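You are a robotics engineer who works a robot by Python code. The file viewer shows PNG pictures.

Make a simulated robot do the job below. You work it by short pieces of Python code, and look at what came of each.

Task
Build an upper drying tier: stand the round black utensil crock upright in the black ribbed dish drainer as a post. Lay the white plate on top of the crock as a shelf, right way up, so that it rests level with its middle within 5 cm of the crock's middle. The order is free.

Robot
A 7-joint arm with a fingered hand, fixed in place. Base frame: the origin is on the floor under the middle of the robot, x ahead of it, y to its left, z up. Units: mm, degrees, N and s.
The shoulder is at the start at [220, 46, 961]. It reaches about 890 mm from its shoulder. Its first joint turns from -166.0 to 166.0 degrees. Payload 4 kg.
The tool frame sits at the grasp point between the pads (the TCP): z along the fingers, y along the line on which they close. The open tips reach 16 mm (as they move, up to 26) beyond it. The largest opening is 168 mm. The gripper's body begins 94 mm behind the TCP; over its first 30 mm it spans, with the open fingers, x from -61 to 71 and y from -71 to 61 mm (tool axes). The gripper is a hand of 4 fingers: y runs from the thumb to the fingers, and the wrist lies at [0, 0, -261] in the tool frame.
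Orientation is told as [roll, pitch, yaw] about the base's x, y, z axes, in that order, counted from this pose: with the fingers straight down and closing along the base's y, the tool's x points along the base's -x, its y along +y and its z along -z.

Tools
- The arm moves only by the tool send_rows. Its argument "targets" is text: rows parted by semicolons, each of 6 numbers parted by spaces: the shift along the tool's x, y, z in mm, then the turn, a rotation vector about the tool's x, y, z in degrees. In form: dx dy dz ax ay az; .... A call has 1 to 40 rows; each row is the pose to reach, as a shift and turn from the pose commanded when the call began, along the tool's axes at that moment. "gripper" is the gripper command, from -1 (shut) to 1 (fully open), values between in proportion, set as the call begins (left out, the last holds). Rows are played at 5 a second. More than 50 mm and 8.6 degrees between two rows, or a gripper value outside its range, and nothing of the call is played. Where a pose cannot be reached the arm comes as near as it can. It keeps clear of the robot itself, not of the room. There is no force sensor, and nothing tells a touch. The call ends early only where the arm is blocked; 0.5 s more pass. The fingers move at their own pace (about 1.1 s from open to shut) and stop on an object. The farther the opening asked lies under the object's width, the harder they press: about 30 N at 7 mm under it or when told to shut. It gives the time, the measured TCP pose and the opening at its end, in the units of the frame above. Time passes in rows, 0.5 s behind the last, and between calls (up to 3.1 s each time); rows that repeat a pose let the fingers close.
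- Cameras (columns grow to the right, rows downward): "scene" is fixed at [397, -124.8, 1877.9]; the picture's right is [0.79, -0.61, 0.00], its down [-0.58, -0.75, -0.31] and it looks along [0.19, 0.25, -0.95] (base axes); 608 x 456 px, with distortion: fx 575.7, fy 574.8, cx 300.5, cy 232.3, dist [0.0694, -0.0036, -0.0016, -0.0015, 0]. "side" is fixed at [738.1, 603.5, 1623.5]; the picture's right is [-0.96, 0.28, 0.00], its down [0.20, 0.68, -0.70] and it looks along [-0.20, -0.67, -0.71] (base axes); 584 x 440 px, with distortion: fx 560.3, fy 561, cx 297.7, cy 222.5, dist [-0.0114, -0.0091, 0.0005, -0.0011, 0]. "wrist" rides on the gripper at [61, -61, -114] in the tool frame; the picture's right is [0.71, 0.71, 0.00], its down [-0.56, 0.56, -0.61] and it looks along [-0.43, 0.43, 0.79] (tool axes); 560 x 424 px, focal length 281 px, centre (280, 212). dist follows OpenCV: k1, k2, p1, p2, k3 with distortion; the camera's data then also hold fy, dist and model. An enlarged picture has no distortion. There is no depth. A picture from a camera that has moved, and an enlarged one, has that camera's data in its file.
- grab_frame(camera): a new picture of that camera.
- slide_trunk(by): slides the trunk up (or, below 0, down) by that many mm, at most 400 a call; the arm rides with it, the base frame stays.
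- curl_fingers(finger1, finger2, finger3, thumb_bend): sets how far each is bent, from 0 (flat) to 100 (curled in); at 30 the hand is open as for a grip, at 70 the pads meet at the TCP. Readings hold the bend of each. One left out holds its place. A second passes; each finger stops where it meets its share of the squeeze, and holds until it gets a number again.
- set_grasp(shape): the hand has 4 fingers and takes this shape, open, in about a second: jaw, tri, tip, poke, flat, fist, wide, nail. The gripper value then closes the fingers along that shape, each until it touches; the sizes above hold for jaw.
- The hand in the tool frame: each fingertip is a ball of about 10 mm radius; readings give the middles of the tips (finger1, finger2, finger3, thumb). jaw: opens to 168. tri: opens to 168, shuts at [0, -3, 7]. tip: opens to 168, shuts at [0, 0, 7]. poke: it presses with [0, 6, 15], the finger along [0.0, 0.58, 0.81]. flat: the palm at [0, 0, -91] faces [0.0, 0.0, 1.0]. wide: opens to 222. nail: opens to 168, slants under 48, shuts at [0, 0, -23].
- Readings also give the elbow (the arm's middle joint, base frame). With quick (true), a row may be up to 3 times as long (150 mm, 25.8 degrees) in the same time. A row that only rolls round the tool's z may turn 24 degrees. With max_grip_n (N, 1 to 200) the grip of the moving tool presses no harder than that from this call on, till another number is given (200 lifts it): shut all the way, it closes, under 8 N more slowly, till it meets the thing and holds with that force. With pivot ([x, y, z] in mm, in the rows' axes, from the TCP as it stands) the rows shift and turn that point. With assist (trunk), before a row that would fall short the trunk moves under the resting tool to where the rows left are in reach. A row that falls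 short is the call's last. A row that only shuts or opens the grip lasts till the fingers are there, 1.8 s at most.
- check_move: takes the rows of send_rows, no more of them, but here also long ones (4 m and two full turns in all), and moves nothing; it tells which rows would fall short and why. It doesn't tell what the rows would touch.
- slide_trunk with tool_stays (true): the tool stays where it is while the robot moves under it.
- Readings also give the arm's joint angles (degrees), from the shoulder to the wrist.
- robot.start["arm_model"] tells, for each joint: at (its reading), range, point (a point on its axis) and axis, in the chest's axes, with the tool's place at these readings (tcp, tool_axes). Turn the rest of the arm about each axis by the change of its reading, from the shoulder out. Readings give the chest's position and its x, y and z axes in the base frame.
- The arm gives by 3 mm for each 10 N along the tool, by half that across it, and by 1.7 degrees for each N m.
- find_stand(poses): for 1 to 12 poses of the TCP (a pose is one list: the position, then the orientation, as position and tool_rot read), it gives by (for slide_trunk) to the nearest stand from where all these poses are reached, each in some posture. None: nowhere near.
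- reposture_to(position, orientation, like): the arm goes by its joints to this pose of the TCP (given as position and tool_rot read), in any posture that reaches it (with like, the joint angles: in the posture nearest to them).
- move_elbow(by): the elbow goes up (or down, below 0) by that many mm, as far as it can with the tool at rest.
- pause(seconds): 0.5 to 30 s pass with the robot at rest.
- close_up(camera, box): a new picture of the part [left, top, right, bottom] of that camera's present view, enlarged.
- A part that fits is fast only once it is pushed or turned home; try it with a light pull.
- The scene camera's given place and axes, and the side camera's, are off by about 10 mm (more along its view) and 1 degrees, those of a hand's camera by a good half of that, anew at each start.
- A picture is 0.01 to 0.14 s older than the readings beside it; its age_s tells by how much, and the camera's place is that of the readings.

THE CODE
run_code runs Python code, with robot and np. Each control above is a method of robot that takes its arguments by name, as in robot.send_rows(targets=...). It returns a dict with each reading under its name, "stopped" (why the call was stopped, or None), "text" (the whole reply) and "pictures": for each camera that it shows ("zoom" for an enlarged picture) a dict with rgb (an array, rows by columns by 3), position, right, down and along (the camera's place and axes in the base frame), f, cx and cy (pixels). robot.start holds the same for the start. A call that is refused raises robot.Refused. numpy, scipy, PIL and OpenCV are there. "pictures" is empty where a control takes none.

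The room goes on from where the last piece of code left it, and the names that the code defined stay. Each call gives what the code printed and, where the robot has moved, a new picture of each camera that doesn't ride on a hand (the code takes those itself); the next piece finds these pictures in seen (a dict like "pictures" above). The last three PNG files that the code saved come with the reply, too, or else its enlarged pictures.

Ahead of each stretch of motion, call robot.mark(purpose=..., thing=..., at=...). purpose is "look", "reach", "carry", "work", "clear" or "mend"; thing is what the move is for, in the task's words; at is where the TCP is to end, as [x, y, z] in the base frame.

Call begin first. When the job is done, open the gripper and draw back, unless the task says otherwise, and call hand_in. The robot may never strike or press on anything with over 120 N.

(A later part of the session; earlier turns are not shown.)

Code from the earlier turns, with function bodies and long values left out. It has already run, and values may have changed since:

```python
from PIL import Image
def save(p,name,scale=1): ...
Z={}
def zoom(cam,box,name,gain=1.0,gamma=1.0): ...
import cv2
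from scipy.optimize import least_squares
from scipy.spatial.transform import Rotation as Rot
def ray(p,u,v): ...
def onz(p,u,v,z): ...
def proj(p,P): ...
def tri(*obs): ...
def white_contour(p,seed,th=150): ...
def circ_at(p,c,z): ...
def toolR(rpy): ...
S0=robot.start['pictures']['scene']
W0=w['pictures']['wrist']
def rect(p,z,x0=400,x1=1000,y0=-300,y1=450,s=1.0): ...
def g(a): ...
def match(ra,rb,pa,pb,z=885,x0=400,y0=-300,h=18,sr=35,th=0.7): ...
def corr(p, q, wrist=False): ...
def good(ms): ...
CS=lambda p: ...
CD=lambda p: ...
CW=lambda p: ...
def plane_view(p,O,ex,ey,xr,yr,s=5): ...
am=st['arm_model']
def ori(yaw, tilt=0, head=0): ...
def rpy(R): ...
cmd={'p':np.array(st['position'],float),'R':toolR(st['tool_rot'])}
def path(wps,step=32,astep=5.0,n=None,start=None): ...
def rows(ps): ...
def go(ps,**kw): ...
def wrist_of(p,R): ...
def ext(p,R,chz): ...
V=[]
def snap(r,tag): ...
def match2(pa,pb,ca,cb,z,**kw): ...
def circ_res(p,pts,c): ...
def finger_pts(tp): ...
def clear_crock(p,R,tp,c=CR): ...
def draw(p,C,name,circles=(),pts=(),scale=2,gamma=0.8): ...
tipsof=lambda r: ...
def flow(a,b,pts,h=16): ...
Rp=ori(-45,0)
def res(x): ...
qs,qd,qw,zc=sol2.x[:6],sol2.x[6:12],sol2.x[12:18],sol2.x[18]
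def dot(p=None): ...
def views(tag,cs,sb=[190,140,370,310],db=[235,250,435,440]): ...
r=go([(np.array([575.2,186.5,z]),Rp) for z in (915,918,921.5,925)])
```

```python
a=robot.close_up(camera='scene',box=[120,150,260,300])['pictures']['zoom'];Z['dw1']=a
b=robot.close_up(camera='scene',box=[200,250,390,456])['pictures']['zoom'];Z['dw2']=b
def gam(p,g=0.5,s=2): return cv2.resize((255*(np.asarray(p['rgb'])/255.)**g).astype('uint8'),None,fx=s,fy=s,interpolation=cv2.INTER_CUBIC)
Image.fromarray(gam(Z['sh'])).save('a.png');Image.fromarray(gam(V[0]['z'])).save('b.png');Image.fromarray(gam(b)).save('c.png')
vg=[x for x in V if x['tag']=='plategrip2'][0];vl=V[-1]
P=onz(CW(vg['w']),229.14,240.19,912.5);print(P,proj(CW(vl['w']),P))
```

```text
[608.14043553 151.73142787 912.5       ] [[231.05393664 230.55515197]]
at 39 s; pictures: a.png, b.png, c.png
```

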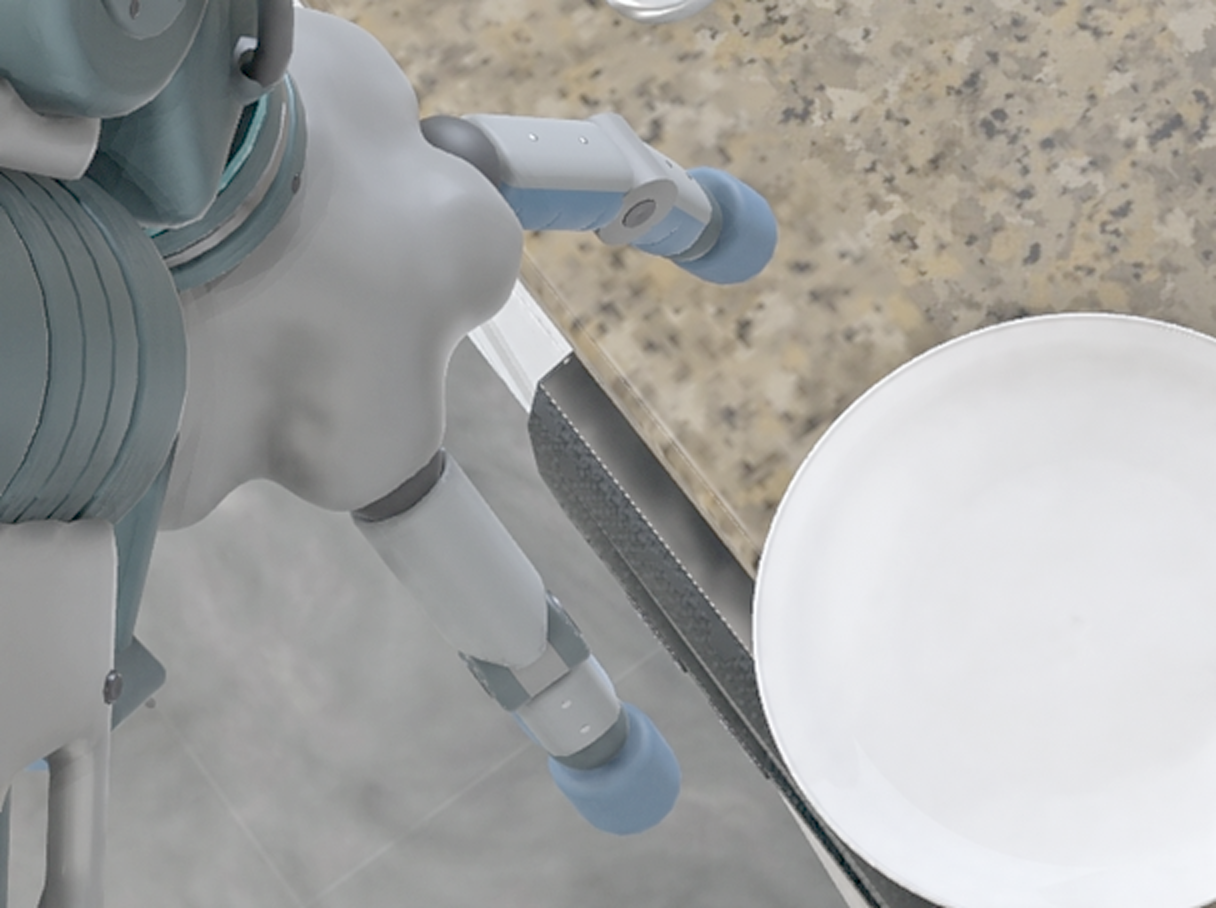

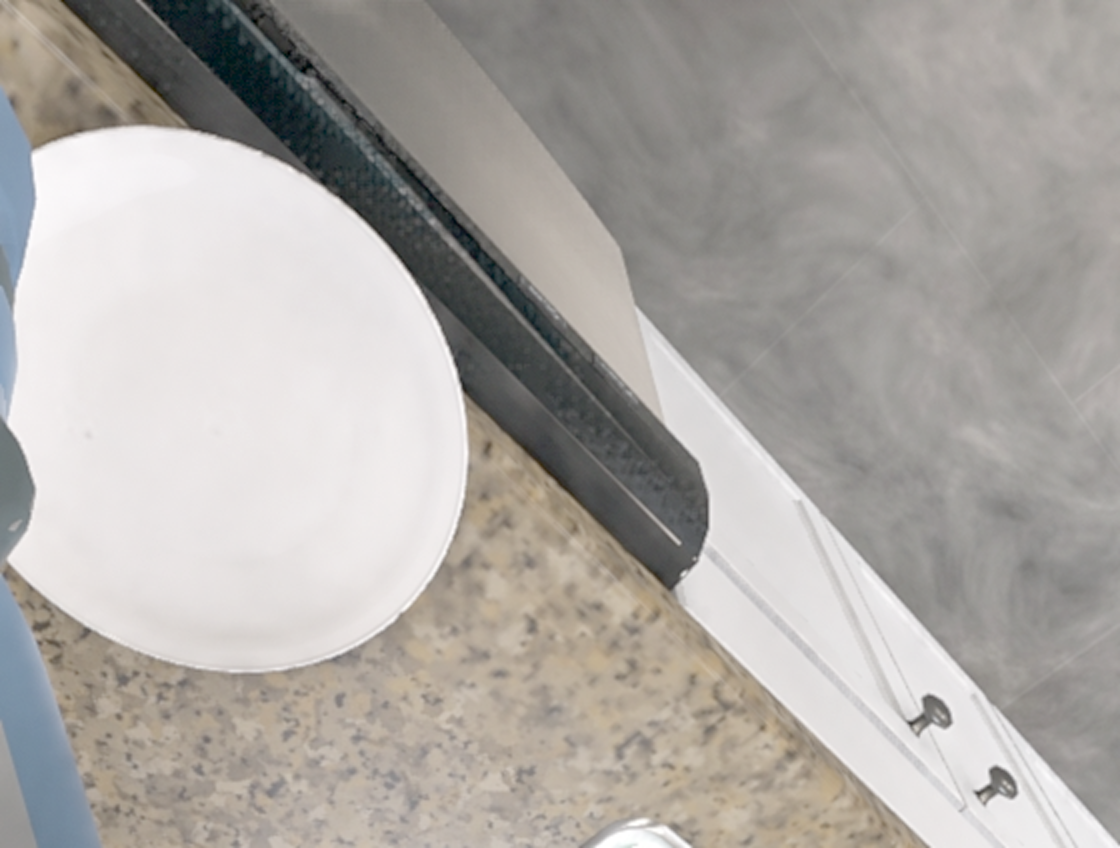

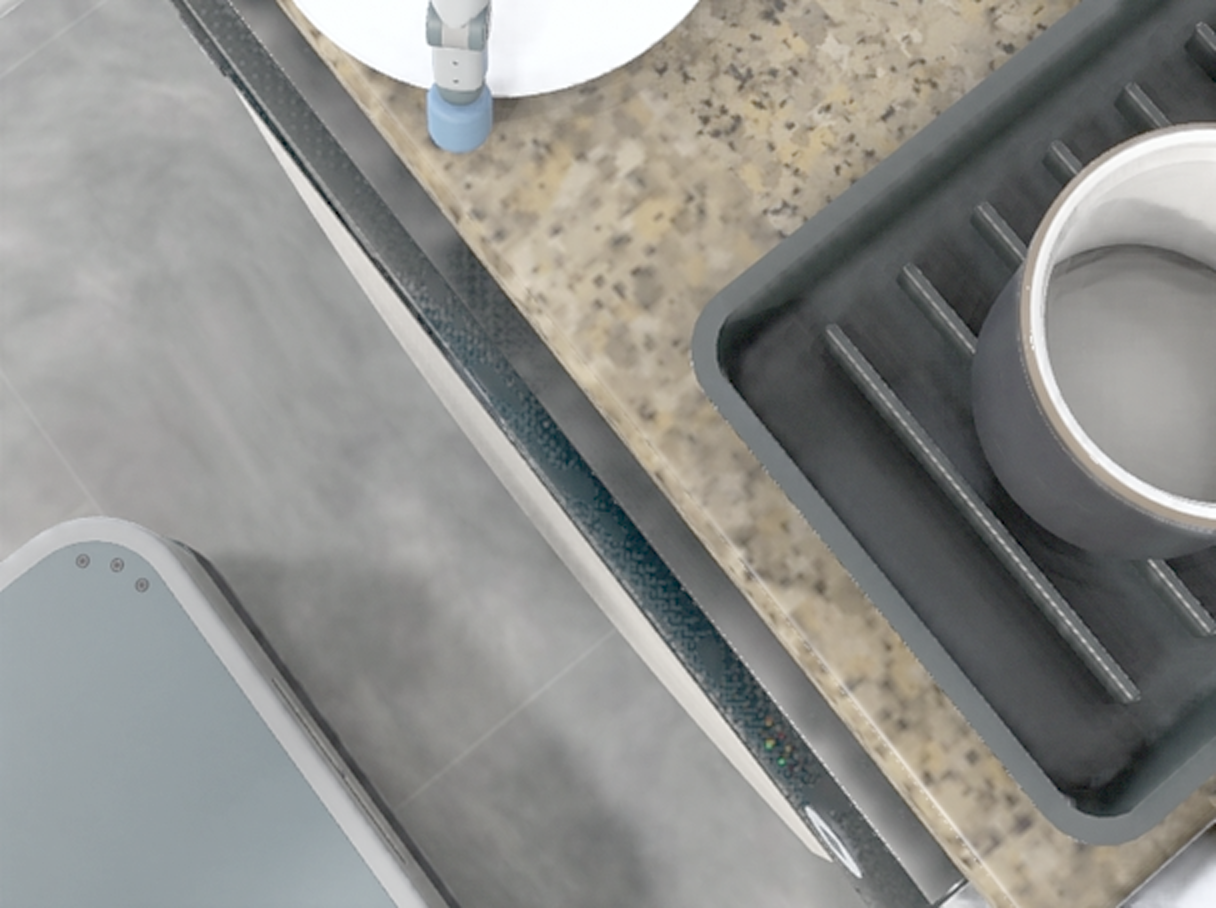

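```python
sh=CS(Z['sh']);w0=CW(V[0]['z'])
print('top front corner',tri((sh,540/2,383/2),(w0,697/2,557/2)))
print('panel low corner',tri((sh,535/2,465/2),(w0,700/2,463/2)))
print('panel notch',tri((sh,770/2,778/2),(w0,312/2,68/2)))
for z in (870,860,850,800,760,720):
    print(z,'topfront',onz(sh,600/2,470/2,z).round(0),onz(w0,560/2,425/2,z).round(0),'| outer',onz(sh,690/2,672/2,z).round(0),onz(w0,530/2,285/2,z).round(0))
print('counter edge',onz(w0,780/2,700/2,zc).round(0),onz(sh,545/2,315/2,zc).round(0),onz(w0,780/2,700/2,zc-10).round(0),onz(sh,545/2,315/2,zc-10).round(0))
print('sink corner',[onz(CS(S0),u/2,v_/2,zc+2).round(0) for u,v_ in [(372,265),(250,130),(560,142)]])
def onx(p,u,v,x):
    o,d=ray(p,u,v);return o+d*(x-o[0])/d[0]
print('drawer line',[onx(w0,u/2,v_/2,490).round(0) for u,v_ in [(710,550),(850,690),(690,612)]])
print('knobs',tri((w0,935/2,712/2),(CW(W0),757/2,380/2)),tri((w0,935/2,712/2),(CS(S0),95,111)))
print(seen.keys())
Image.fromarray(np.hstack([cv2.resize(np.asarray(seen['scene']['rgb'])[:440],None,fx=1.5,fy=1.5),cv2.resize(np.asarray(seen['side']['rgb']),None,fx=1.5,fy=1.5)])).save('a.png')
```

```text
top front corner (array([459.27458927, 367.31999157, 840.4911587 ]), [0.1, 0.1])
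panel low corner (array([437.42364681, 349.38192486, 812.74201675]), [7.6, 7.6])
panel notch (array([ 416.02629631,  136.78914124, 1041.05610635]), [17.1, 17.1])
870 topfront [456. 316. 870.] [455. 269. 870.] | outer [439. 241. 870.] [424. 222. 870.]
860 topfront [456. 320. 860.] [457. 271. 860.] | outer [439. 244. 860.] [426. 223. 860.]
850 topfront [457. 324. 850.] [459. 273. 850.] | outer [439. 248. 850.] [428. 225. 850.]
800 topfront [459. 346. 800.] [470. 285. 800.] | outer [441. 265. 800.] [436. 231. 800.]
760 topfront [461. 363. 760.] [479. 294. 760.] | outer [443. 279. 760.] [442. 237. 760.]
720 topfront [464. 380. 720.] [488. 303. 720.] | outer [444. 294. 720.] [448. 242. 720.]
counter edge [464. 421. 907.] [470. 355. 907.] [466. 426. 897.] [471. 360. 897.]
sink corner [array([556., 423., 909.]), array([549., 615., 909.]), array([777., 419., 909.])]
drawer line [array([490., 445., 657.]), array([490., 602., 649.]), array([490., 403., 805.])]
knobs (array([455.29024815, 644.02187121, 672.87080852]), [1.9, 1.9]) (array([466.90593227, 752.83487145, 580.99428023]), [34.8, 34.8])
dict_keys(['scene', 'side'])
at 39 s; pictures: a.png
```

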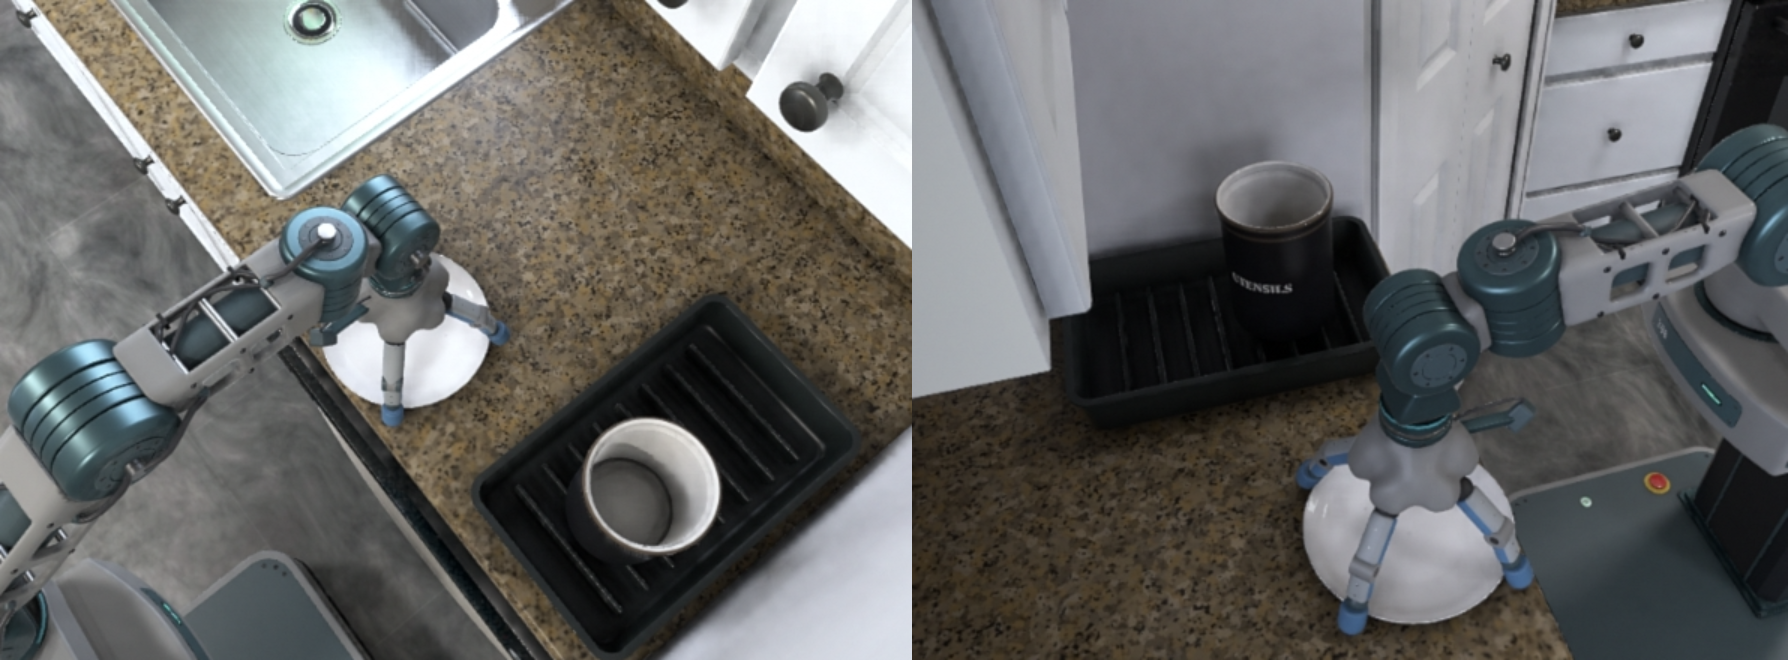

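```python
AX=np.array(am['axis']);PT=np.array(am['point']);AT=np.array(am['at']);RG=np.array(am['range'])
T0=np.array(am['tcp']);TA=np.array(am['tool_axes']).T
def fk(q,cz):
    Rm=np.eye(3);t=np.zeros(3);pts=[]
    for a,p,d in zip(AX,PT,np.radians(np.array(q)-AT)):
        pts.append(Rm@p+t)
        Rj=Rot.from_rotvec(a*d).as_matrix();t=t+Rm@(p-Rj@p);Rm=Rm@Rj
    o=np.array([0,0,cz]);return Rm@T0+t+o,Rm@TA,np.array(pts)+o
p_,R_,_=fk(r['joint angles'],r['chest position'][2]);print(p_,rpy(R_))
def ik(p,R,cz,j1,q0):
    def f(x):
        a,b,_=fk(np.r_[j1,x],cz);return np.r_[a-p,300*Rot.from_matrix(b.T@R).as_rotvec()]
    s=least_squares(f,np.clip(q0,RG[1:,0]+1,RG[1:,1]-1),bounds=(RG[1:,0],RG[1:,1]),max_nfev=60)
    return np.r_[j1,s.x],np.sqrt(2*s.cost)
Rs_=ori(-90,85)
print(Rs_.round(2))
for y in (190,300):
  for cz in (1088,900,760):
    for j1 in (-150,-130,-110,-90,-60):
        q,e=ik(np.array([441,y,903.]),Rs_,cz,j1,[-j1-20,0,110,0,-20,0])
        if e<2: print(y,cz,q.round(0),'elbow',fk(q,cz)[2][3].round(0),'j5',fk(q,cz)[2][4].round(0))
for cz in (1088,900,760):
    for j1 in (-130,-90,-60,0):
        q,e=ik(np.array([547,-131,1125.]),Rs_,cz,j1,[-j1+30,0,90,0,0,0])
        if e<2: print('place',cz,q.round(0),'elbow',fk(q,cz)[2][3].round(0))
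```

```text
[573.08731507 185.88376876 924.77308855] [-0.08, 0.04, -45.0]
[[-0.    0.09  1.  ]
 [ 1.    0.    0.  ]
 [-0.    1.   -0.09]]
190 1088 [-130.  126.   58.  132.  -39.  -96.  -39.] elbow [ 194.  143. 1197.] j5 [194. 143. 983.]
190 1088 [-110.  106.   56.  143.  -17. -104.  -16.] elbow [ 240.  173. 1206.] j5 [206. 170. 994.]
190 900 [-150.  117.   19.  131.   48.  -43.   41.] elbow [  17.  149. 1136.] j5 [130. 223. 969.]
190 900 [-130.  101.   12.  144.   48.  -49.   42.] elbow [  31.  170. 1149.] j5 [136. 228. 972.]
190 760 [-150.  120.   -3.  121.   32.  -19.   14.] elbow [ -64.   94. 1024.] j5 [113. 196. 956.]
190 760 [-130.  107.  -14.  132.   25.  -20.   11.] elbow [ -75.  115. 1023.] j5 [113. 195. 957.]
190 760 [-110.   91.  -28.  142.   20.  -18.    8.] elbow [ -85.  126. 1008.] j5 [112. 193. 955.]
300 1088 [-150.   98.   70.  100.   76.  -36.   73.] elbow [  77.  285. 1145.] j5 [122. 343. 944.]
300 1088 [-60. -43.  75. 145.  78.   7. 131.] elbow [  83.  399. 1123.] j5 [108. 293. 938.]
300 900 [-150.  100.   30.  114.   60.  -28.   45.] elbow [  21.  209. 1108.] j5 [117. 325. 956.]
300 900 [-130.   79.   23.  130.   65.  -31.   54.] elbow [  39.  233. 1127.] j5 [119. 332. 954.]
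300 900 [-110.   53.   18.  145.   74.  -29.   68.] elbow [  66.  254. 1138.] j5 [117. 334. 945.]
300 760 [-150.  101.   12.  105.   50.  -12.   20.] elbow [ -25.  150. 1009.] j5 [110. 305. 947.]
300 760 [-130.   81.    0.  119.   51.  -14.   23.] elbow [ -22.  155. 1022.] j5 [110. 307. 949.]
300 760 [-110.   55.  -11.  132.   57.  -13.   25.] elbow [  -6.  143. 1024.] j5 [110. 307. 947.]
300 760 [-90.  19. -19. 141.  71.  -6.  30.] elbow [  43.  116. 1019.] j5 [107. 304. 938.]
at 39 s; pictures: none, as the robot has not moved
```

```python
def hz(head,pitch): return ori(-90+head,90-pitch,head)
Rs_=hz(0,3)
for head in (-25,-35):
  Rq=hz(head,3);pq=np.array([627,-131,1125.])-80*np.array([np.cos(np.radians(head)),np.sin(np.radians(head)),0])
  for j1 in (-120,-90,-60):
    q,e=ik(pq,Rq,790,j1,[-j1+15,0,70,0,20,0]);print(head,q.round(0),round(e,1),fk(q,790)[2][3].round(0))
for ys in (230,260,290):
    seq=[(np.array([521,ys,919.]),Rp),(np.array([521,ys,965.]),Rp)]
    s_={'p':seq[-1][0],'R':Rp}
    turn=path([([490,ys,1050],ori(-65,35)),([398,ys,1199],Rs_)],step=40,astep=6.3,start=s_)
    ck=robot.check_move(targets=rows(seq+turn+[(np.array([441,ys,1199.]),Rs_),(np.array([455,ys,1240.]),Rs_)]))
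    print(ys,len(turn),ck['text'])
print(np.array([wrist_of(p,R) for p,R in turn]).round(0))
```

```text
-25 [-120.  135.   14.   62.   13.   17.   -3.] 16.3 [  72.  118. 1036.]
-25 [-90. 123.  -2.  82.  -8.  13.   1.] 0.0 [  81.  152. 1054.]
-25 [-60. 103. -19.  98. -18.  13.   3.] 0.0 [ 104.  180. 1049.]
-35 [-120.  126.   20.   53.   30.   18.   -8.] 0.0 [ 100.  130. 1024.]
-35 [-90. 104.  -0.  80.  21.  13.  -4.] 0.0 [  93.  157. 1053.]
-35 [-60.  74. -19.  98.  22.  13.  -4.] 0.0 [  93.  156. 1050.]
230 22 would fall short: row 17, 18, 19, 20, 21, 22, 23, 24, 25, 26 (row 17: the arm would meet the robot's body; short by 5.0 mm and 2.0 degrees; another posture of the arm reaches the last pose; with assist the robot looks for a place from which the rows are in reach)
fingertips at the last pose, as now bent (base frame): [[451.0, 339.0, 1240.0], [457.0, 230.0, 1346.0], [450.0, 120.0, 1240.0], [445.0, 230.0, 1132.0]]
260 22 would fall short: row 20, 21, 22, 23, 24, 25 (row 20: the arm would meet the robot's body; short by 16.0 mm and 5.0 degrees; another posture of the arm reaches the last pose; with assist the robot looks for a place from which the rows are in reach)
fingertips at the last pose, as now bent (base frame): [[451.0, 369.0, 1240.0], [457.0, 260.0, 1346.0], [450.0, 150.0, 1240.0], [445.0, 260.0, 1132.0]]
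290 22 would fall short: row 22, 23, 24 (row 22: the arm would meet the robot's body; short by 10.0 mm and 3.0 degrees; another posture of the arm reaches the last pose; with assist the robot looks for a place from which the rows are in reach)
fingertips at the last pose, as now bent (base frame): [[451.0, 399.0, 1240.0], [457.0, 290.0, 1346.0], [450.0, 180.0, 1240.0], [445.0, 290.0, 1132.0]]
[[ 512.  290. 1230.]
 [ 499.  290. 1235.]
 [ 484.  290. 1240.]
 [ 466.  290. 1246.]
 [ 445.  291. 1251.]
 [ 423.  291. 1255.]
 [ 400.  291. 1259.]
 [ 376.  291. 1262.]
 [ 352.  291. 1263.]
 [ 329.  289. 1264.]
 [ 305.  288. 1263.]
 [ 281.  287. 1261.]
 [ 258.  287. 1258.]
 [ 237.  287. 1253.]
 [ 217.  287. 1248.]
 [ 199.  288. 1242.]
 [ 183.  288. 1236.]
 [ 170.  288. 1230.]
 [ 159.  289. 1225.]
 [ 149.  289. 1220.]
 [ 142.  290. 1216.]
 [ 137.  290. 1213.]]
at 39 s; pictures: scene, side
```

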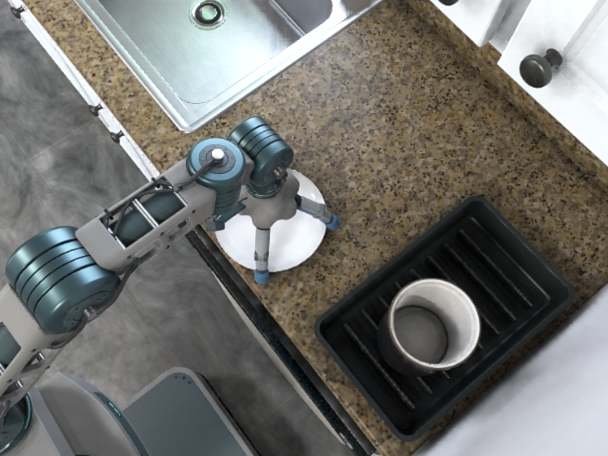

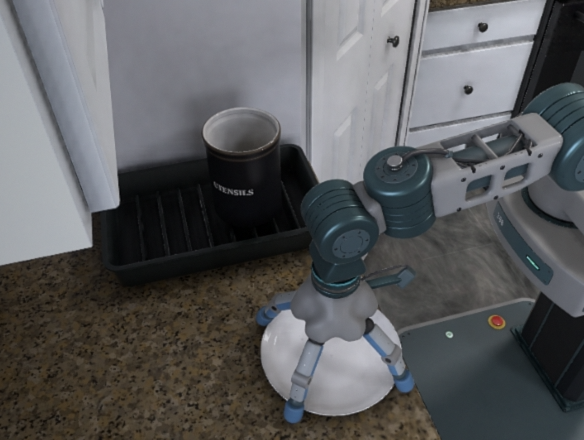

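```python
for ys in (230,270,310):
  for dz in (350,400):
    seq=[(np.array([521,ys,919.]),Rp),(np.array([521,ys,965.]),Rp)]
    s_={'p':seq[-1][0],'R':Rp}
    turn=path([([490,ys,1070],ori(-65,35)),([398,ys,899+dz],Rs_)],step=40,astep=6.3,start=s_)
    ck=robot.check_move(targets=rows(seq+turn+[(np.array([441,ys,899.+dz]),Rs_),(np.array([455,ys,940.+dz]),Rs_)]))
    print(ys,dz,len(turn),ck['text'].split('\n')[0])
```

```text
230 350 22 would fall short: row 23, 24 (row 23: the arm would meet the robot's body; short by 9.0 mm and 3.0 degrees; another posture of the arm reaches the last pose; with assist the robot looks for a place from which the rows are in reach)
230 400 22 every row is in reach
270 350 22 every row is in reach
270 400 22 every row is in reach
310 350 22 every row is in reach
310 400 22 every row is in reach
at 39 s; pictures: scene, side
```

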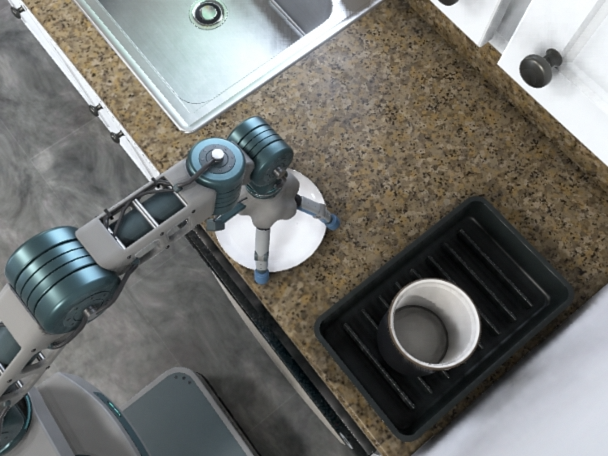

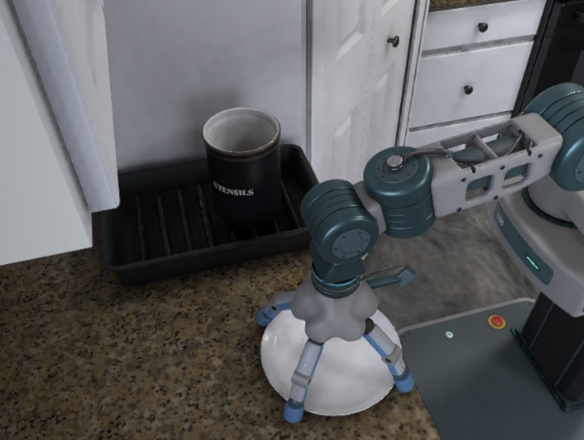

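```python
ys=280;dz=355
seq=[(np.array([521,ys,919.]),Rp),(np.array([521,ys,965.]),Rp)]
s_={'p':seq[-1][0],'R':Rp}
turn=path([([490,ys,1070],ori(-65,35)),([398,ys,899+dz],Rs_)],step=60,astep=12,start=s_)
Rq=hz(-30,3);pq=np.array([627,-131,0.])-80*np.array([np.cos(np.radians(-30)),np.sin(np.radians(-30)),0])
car=[(np.array([441,ys,899.+dz]),Rs_),(np.array([455,ys,940.+dz]),Rs_),(np.array([510,170,1110.+dz]),hz(-15,3)),(pq+[0,0,1135+dz],Rq),(pq+[0,0,1090+dz],Rq),(pq+[-70,40,1090+dz],Rq)]
ck=robot.check_move(targets=rows(seq+turn+car));print(len(turn),ck['text'])
if 'every row' in ck['text']:
    robot.mark(purpose='work',thing='white plate',at=[521,280,918])
    sl=[(np.array([575.2,186.5,920.]),Rp)]+path([([521,280,918],Rp)],step=16,start={'p':np.array([575.2,186.5,918.5]),'R':Rp})
    r=go(sl)
    v=views('slid',[(r['position'][0],r['position'][1],926,99.8)],sb=[125,120,305,290],db=[290,290,500,440])
```

```text
12 every row is in reach
fingertips at the last pose, as now bent (base frame): [[539.0, 45.0, 1445.0], [489.0, -52.0, 1552.0], [428.0, -144.0, 1445.0], [479.0, -47.0, 1337.0]]
clock: 41.4
position: [520.0, 279.5, 922.3]
tool_rot: [-0.1, -0.3, -45.1]
finger_gap: 202.8
shape: wide
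bend: [18.0, 19.0, 17.0, 32.0]
fingertips: [[109.2, 0.3, -4.2], [0.4, 108.3, -2.5], [-111.6, -0.2, -5.1], [-0.1, -108.8, -3.9]]
joint angles: [-100.8, 87.4, 49.0, 58.9, 0.6, 72.0, -32.1]
elbow: [245.6, 216.1, 1236.5]
joints allow a turn about the tool's z of: [200.0, -140.0]
trunk travel left (down, up): [-574.0, 16.0]
chest position: [-0.6, 0.3, 1092.5]
chest axes: [[1.0, 0.0, 0.0007], [0.0, 1.0, 0.0003], [-0.0007, -0.0003, 1.0]]
commanded [521. 280. 918.] [0.0, 0.0, -45.0]
[[443.1 357.1 925.9]
 [596.4 356.2 924.6]
 [598.6 200.3 928. ]
 [443.  202.7 926.4]]
at 41 s; pictures: scene, side, w2.png, zs2.png, zd2.png
```

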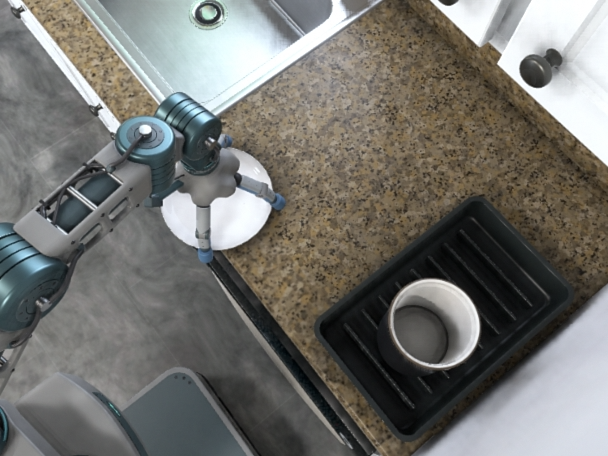

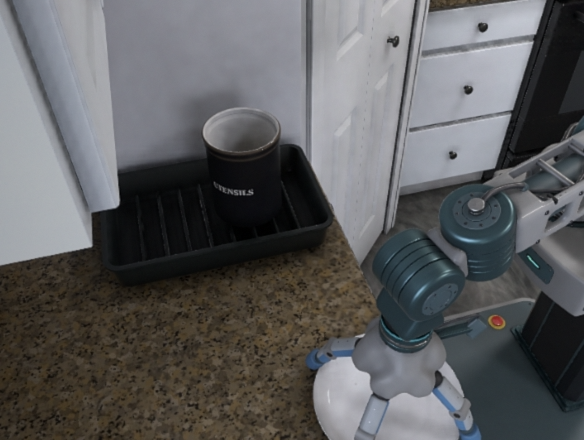

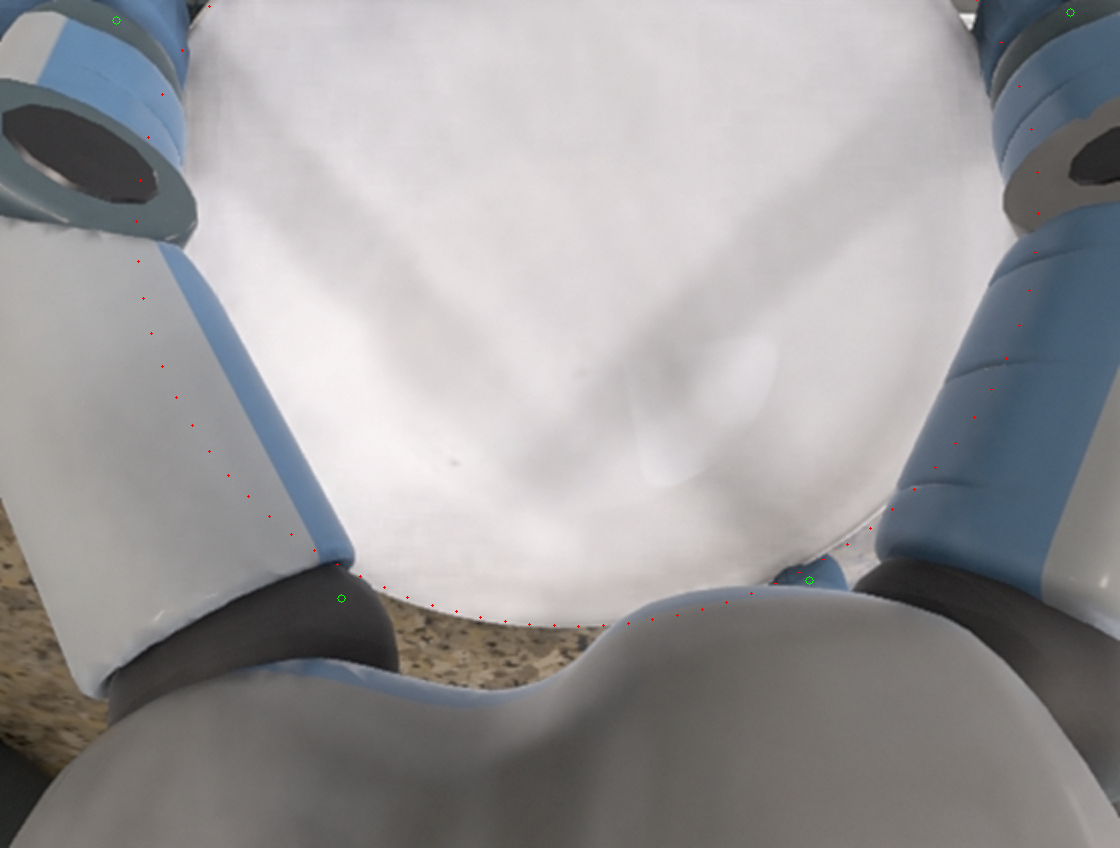

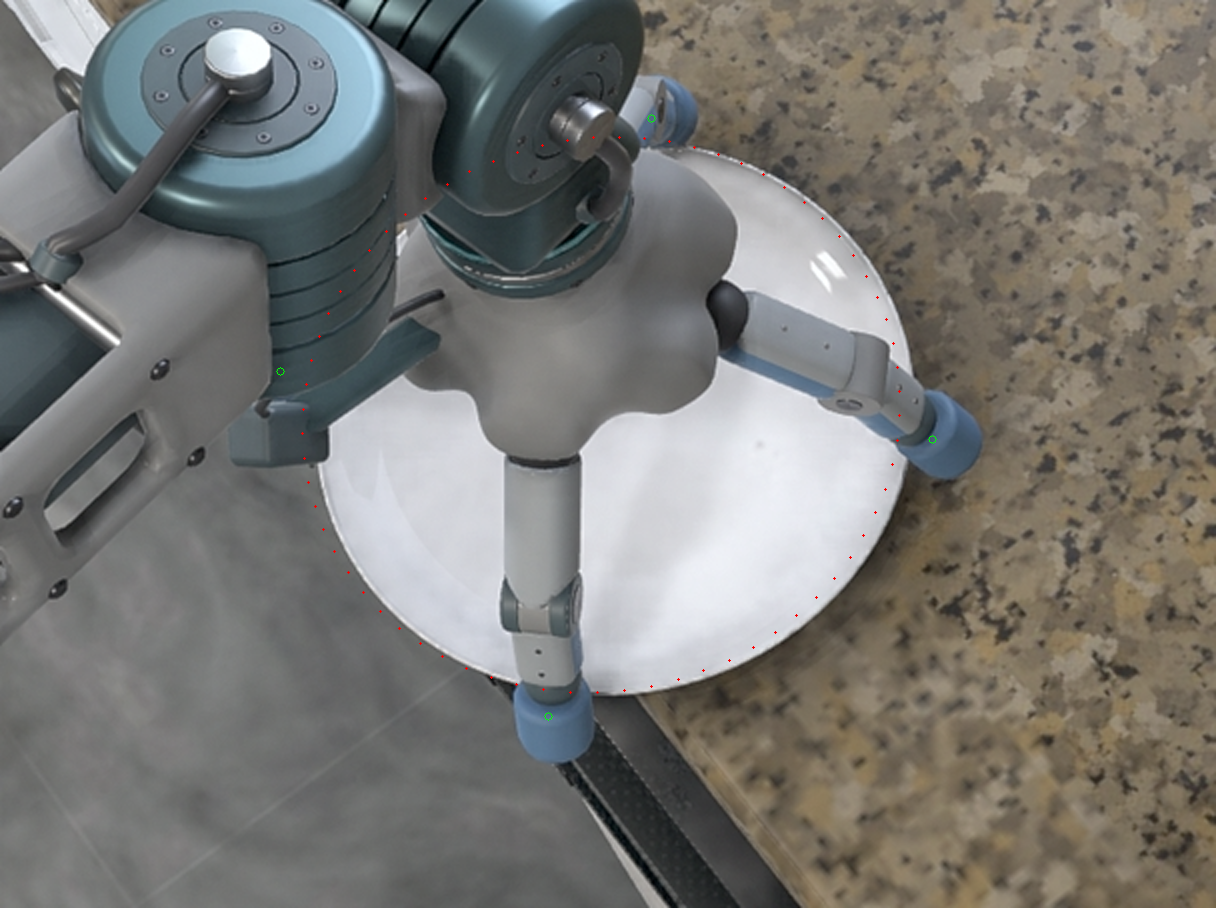

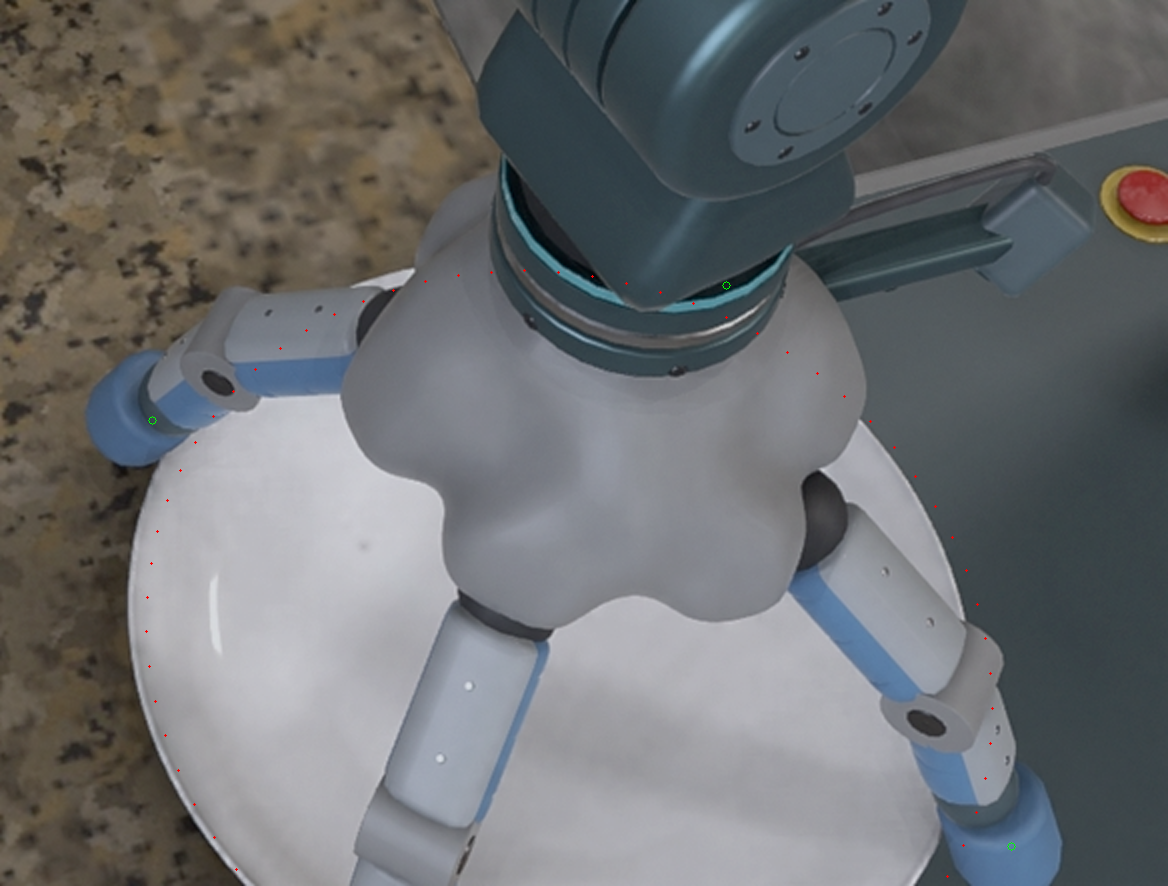

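```python
ys=276
s_={'p':np.array([521,280,921.]),'R':Rp}
turn=[(s_['p'],Rp)]+path([([521,280,965],Rp),([490,278,1075],ori(-65,35)),([388,ys,899+360],Rs_)],step=42,astep=6.6,start=s_)
tp=np.array([[121,0,-11],[0,121,-11],[-121,0,-11],[0,-121,-11]])
print(len(turn),[int((p+tp@R.T)[:,2].min()) for p,R in turn])
ck=robot.check_move(targets=rows(turn+[(np.array([444,ys,899.+360]),Rs_)]));print(ck['text'])
if 'every row' in ck['text']:
    robot.mark(purpose='reach',thing='white plate',at=[444,276,905])
    r=go(turn,gripper=1)
    v=snap(r,'level')
    save(v['w'],'w2.png',2)
```

```text
23 [932, 948, 967, 983, 996, 1006, 1012, 1014, 1015, 1015, 1019, 1027, 1036, 1045, 1055, 1066, 1077, 1089, 1101, 1112, 1122, 1131, 1138]
every row is in reach
fingertips at the last pose, as now bent (base frame): [[439.0, 385.0, 1259.0], [446.0, 276.0, 1366.0], [438.0, 165.0, 1259.0], [433.0, 276.0, 1150.0]]
clock: 47.8
position: [387.5, 274.1, 1259.0]
tool_rot: [87.0, -0.1, -89.9]
finger_gap: 220.9
shape: wide
bend: [7.0, 7.0, 8.0, 4.0]
fingertips: [[121.8, -0.3, -11.1], [0.1, 121.9, -11.6], [-121.0, 0.4, -11.3], [-0.2, -120.8, -11.2]]
joint angles: [-105.8, 33.9, -26.1, 141.8, 72.2, -5.1, 24.3]
elbow: [-8.8, 82.5, 1342.5]
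joints allow a turn about the tool's z of: [0.0, -190.0]
trunk travel left (down, up): [-574.0, 16.0]
chest position: [-0.7, 0.5, 1090.1]
chest axes: [[1.0, 0.0, -0.0003], [0.0, 1.0, 0.0], [0.0003, 0.0, 1.0]]
commanded [ 388.  276. 1259.] [87.0, 0.0, -90.0]
at 48 s; pictures: scene, side, w2.png
```

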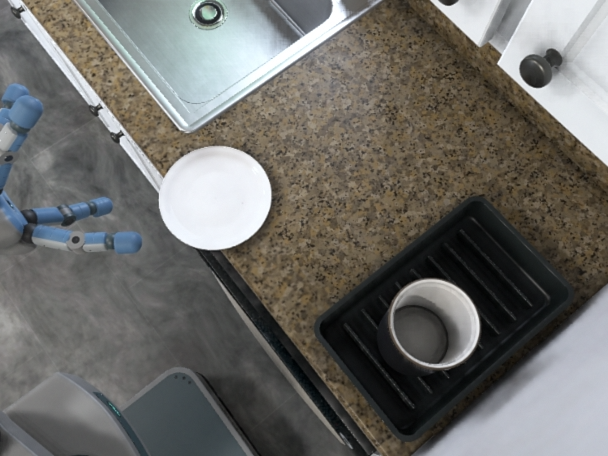

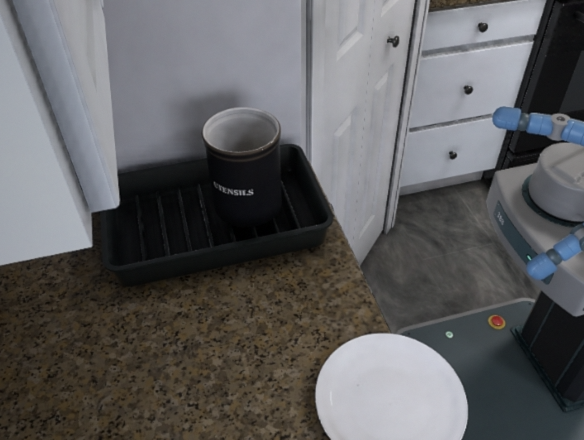

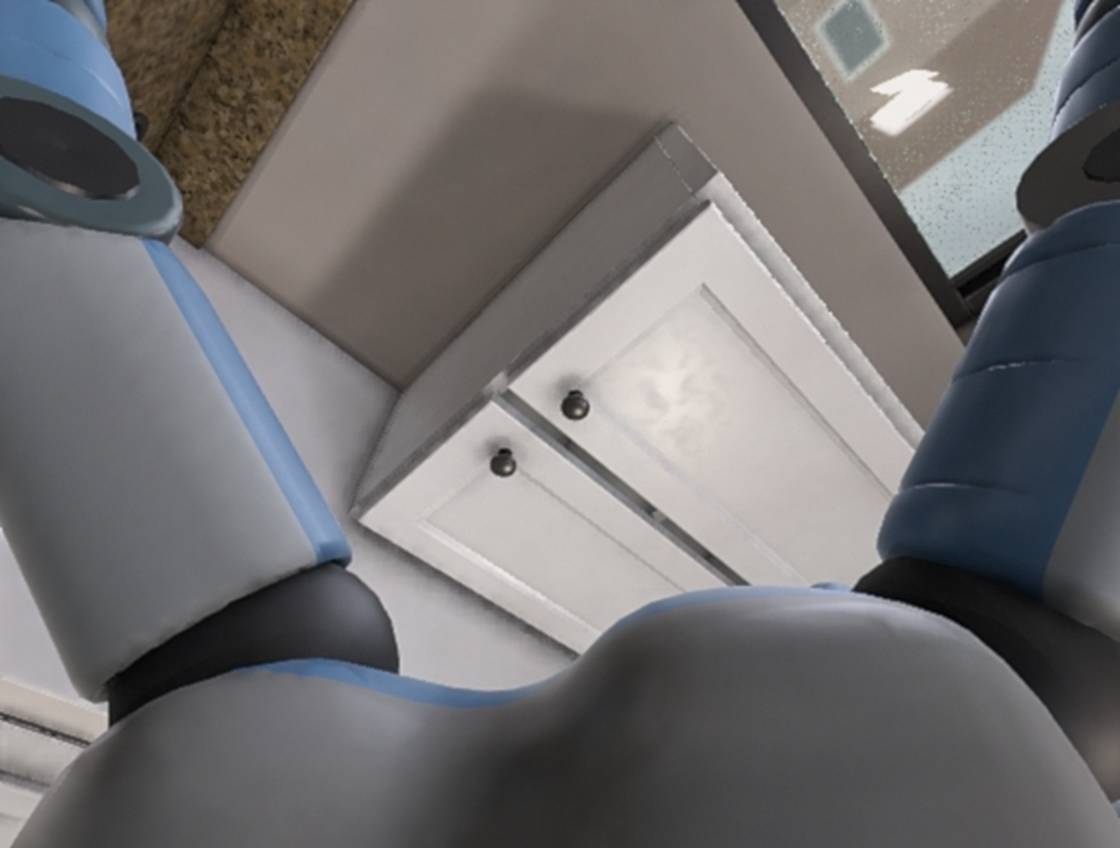

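```python
zp=robot.close_up(camera='scene',box=[145,130,290,265])['pictures']['zoom']
zq=robot.close_up(camera='side',box=[300,320,480,440])['pictures']['zoom']
cA=white_contour(zp,(300,220),130);cB=white_contour(zq,(290,300),105);cB=cB[cB[:,1]<400]
print(circ_at(CS(zp),cA,926),circ_at(CD(zq),cB,926))
r=robot.curl_fingers(finger1=51,finger2=45,finger3=51,thumb_bend=66);print(r['text'])
T=tipsof(r);print(T.round(1))
if T[:,0].max()<408:
    r=robot.slide_trunk(by=-360);print(r['text'])
    cmd['p']=cmd['p']+[0,0,-360]
    PL=[(524,276,926,99.8)]
    v=views('preside',PL,sb=[90,130,290,300],db=[380,290,584,440])
```

```text
(array([520.3, 279.6, 100.6]), np.float64(31.48)) (array([520.9, 277.7,  99.7]), np.float64(0.29))
clock: 49.9
position: [387.6, 274.0, 1258.8]
tool_rot: [87.1, -0.1, -89.9]
finger_gap: 44.3
shape: fingers
bend: [47.0, 43.0, 48.0, 66.0]
fingertips: [[57.6, -0.3, 10.7], [0.1, 66.4, 8.0], [-55.1, 0.5, 8.9], [-0.2, -18.2, 7.0]]
joint angles: [-105.7, 33.9, -26.2, 141.9, 72.1, -5.2, 24.3]
elbow: [-8.8, 82.5, 1342.5]
trunk travel left (down, up): [-574.0, 16.0]
chest position: [-1.0, 0.7, 1090.1]
chest axes: [[1.0, 0.0, 0.0001], [0.0, 1.0, -0.0002], [-0.0001, 0.0002, 1.0]]
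[[ 398.2  331.6 1257.9]
 [ 398.9  274.2 1324.7]
 [ 396.6  218.9 1258.9]
 [ 393.7  273.8 1240.3]]
clock: 54.9
position: [386.8, 276.0, 898.4]
tool_rot: [87.1, -0.1, -89.9]
finger_gap: 37.8
shape: fingers
bend: [51.0, 45.0, 51.0, 66.0]
fingertips: [[50.2, -0.1, 6.9], [0.5, 62.3, 7.0], [-48.7, 0.3, 7.1], [-0.2, -18.2, 7.0]]
joint angles: [-105.8, 33.9, -25.9, 142.4, 72.2, -5.4, 25.1]
elbow: [-9.0, 80.2, 984.8]
trunk travel left (down, up): [-214.0, 376.0]
chest position: [0.6, 0.6, 733.4]
chest axes: [[1.0, 0.0, 0.0001], [0.0, 1.0, -0.0002], [-0.0001, 0.0002, 1.0]]
[[393.6 326.2 897.9]
 [396.9 276.6 960.3]
 [394.  227.3 898.4]
 [392.9 275.8 879.9]]
at 55 s; pictures: scene, side, w2.png, zs2.png, zd2.png
```

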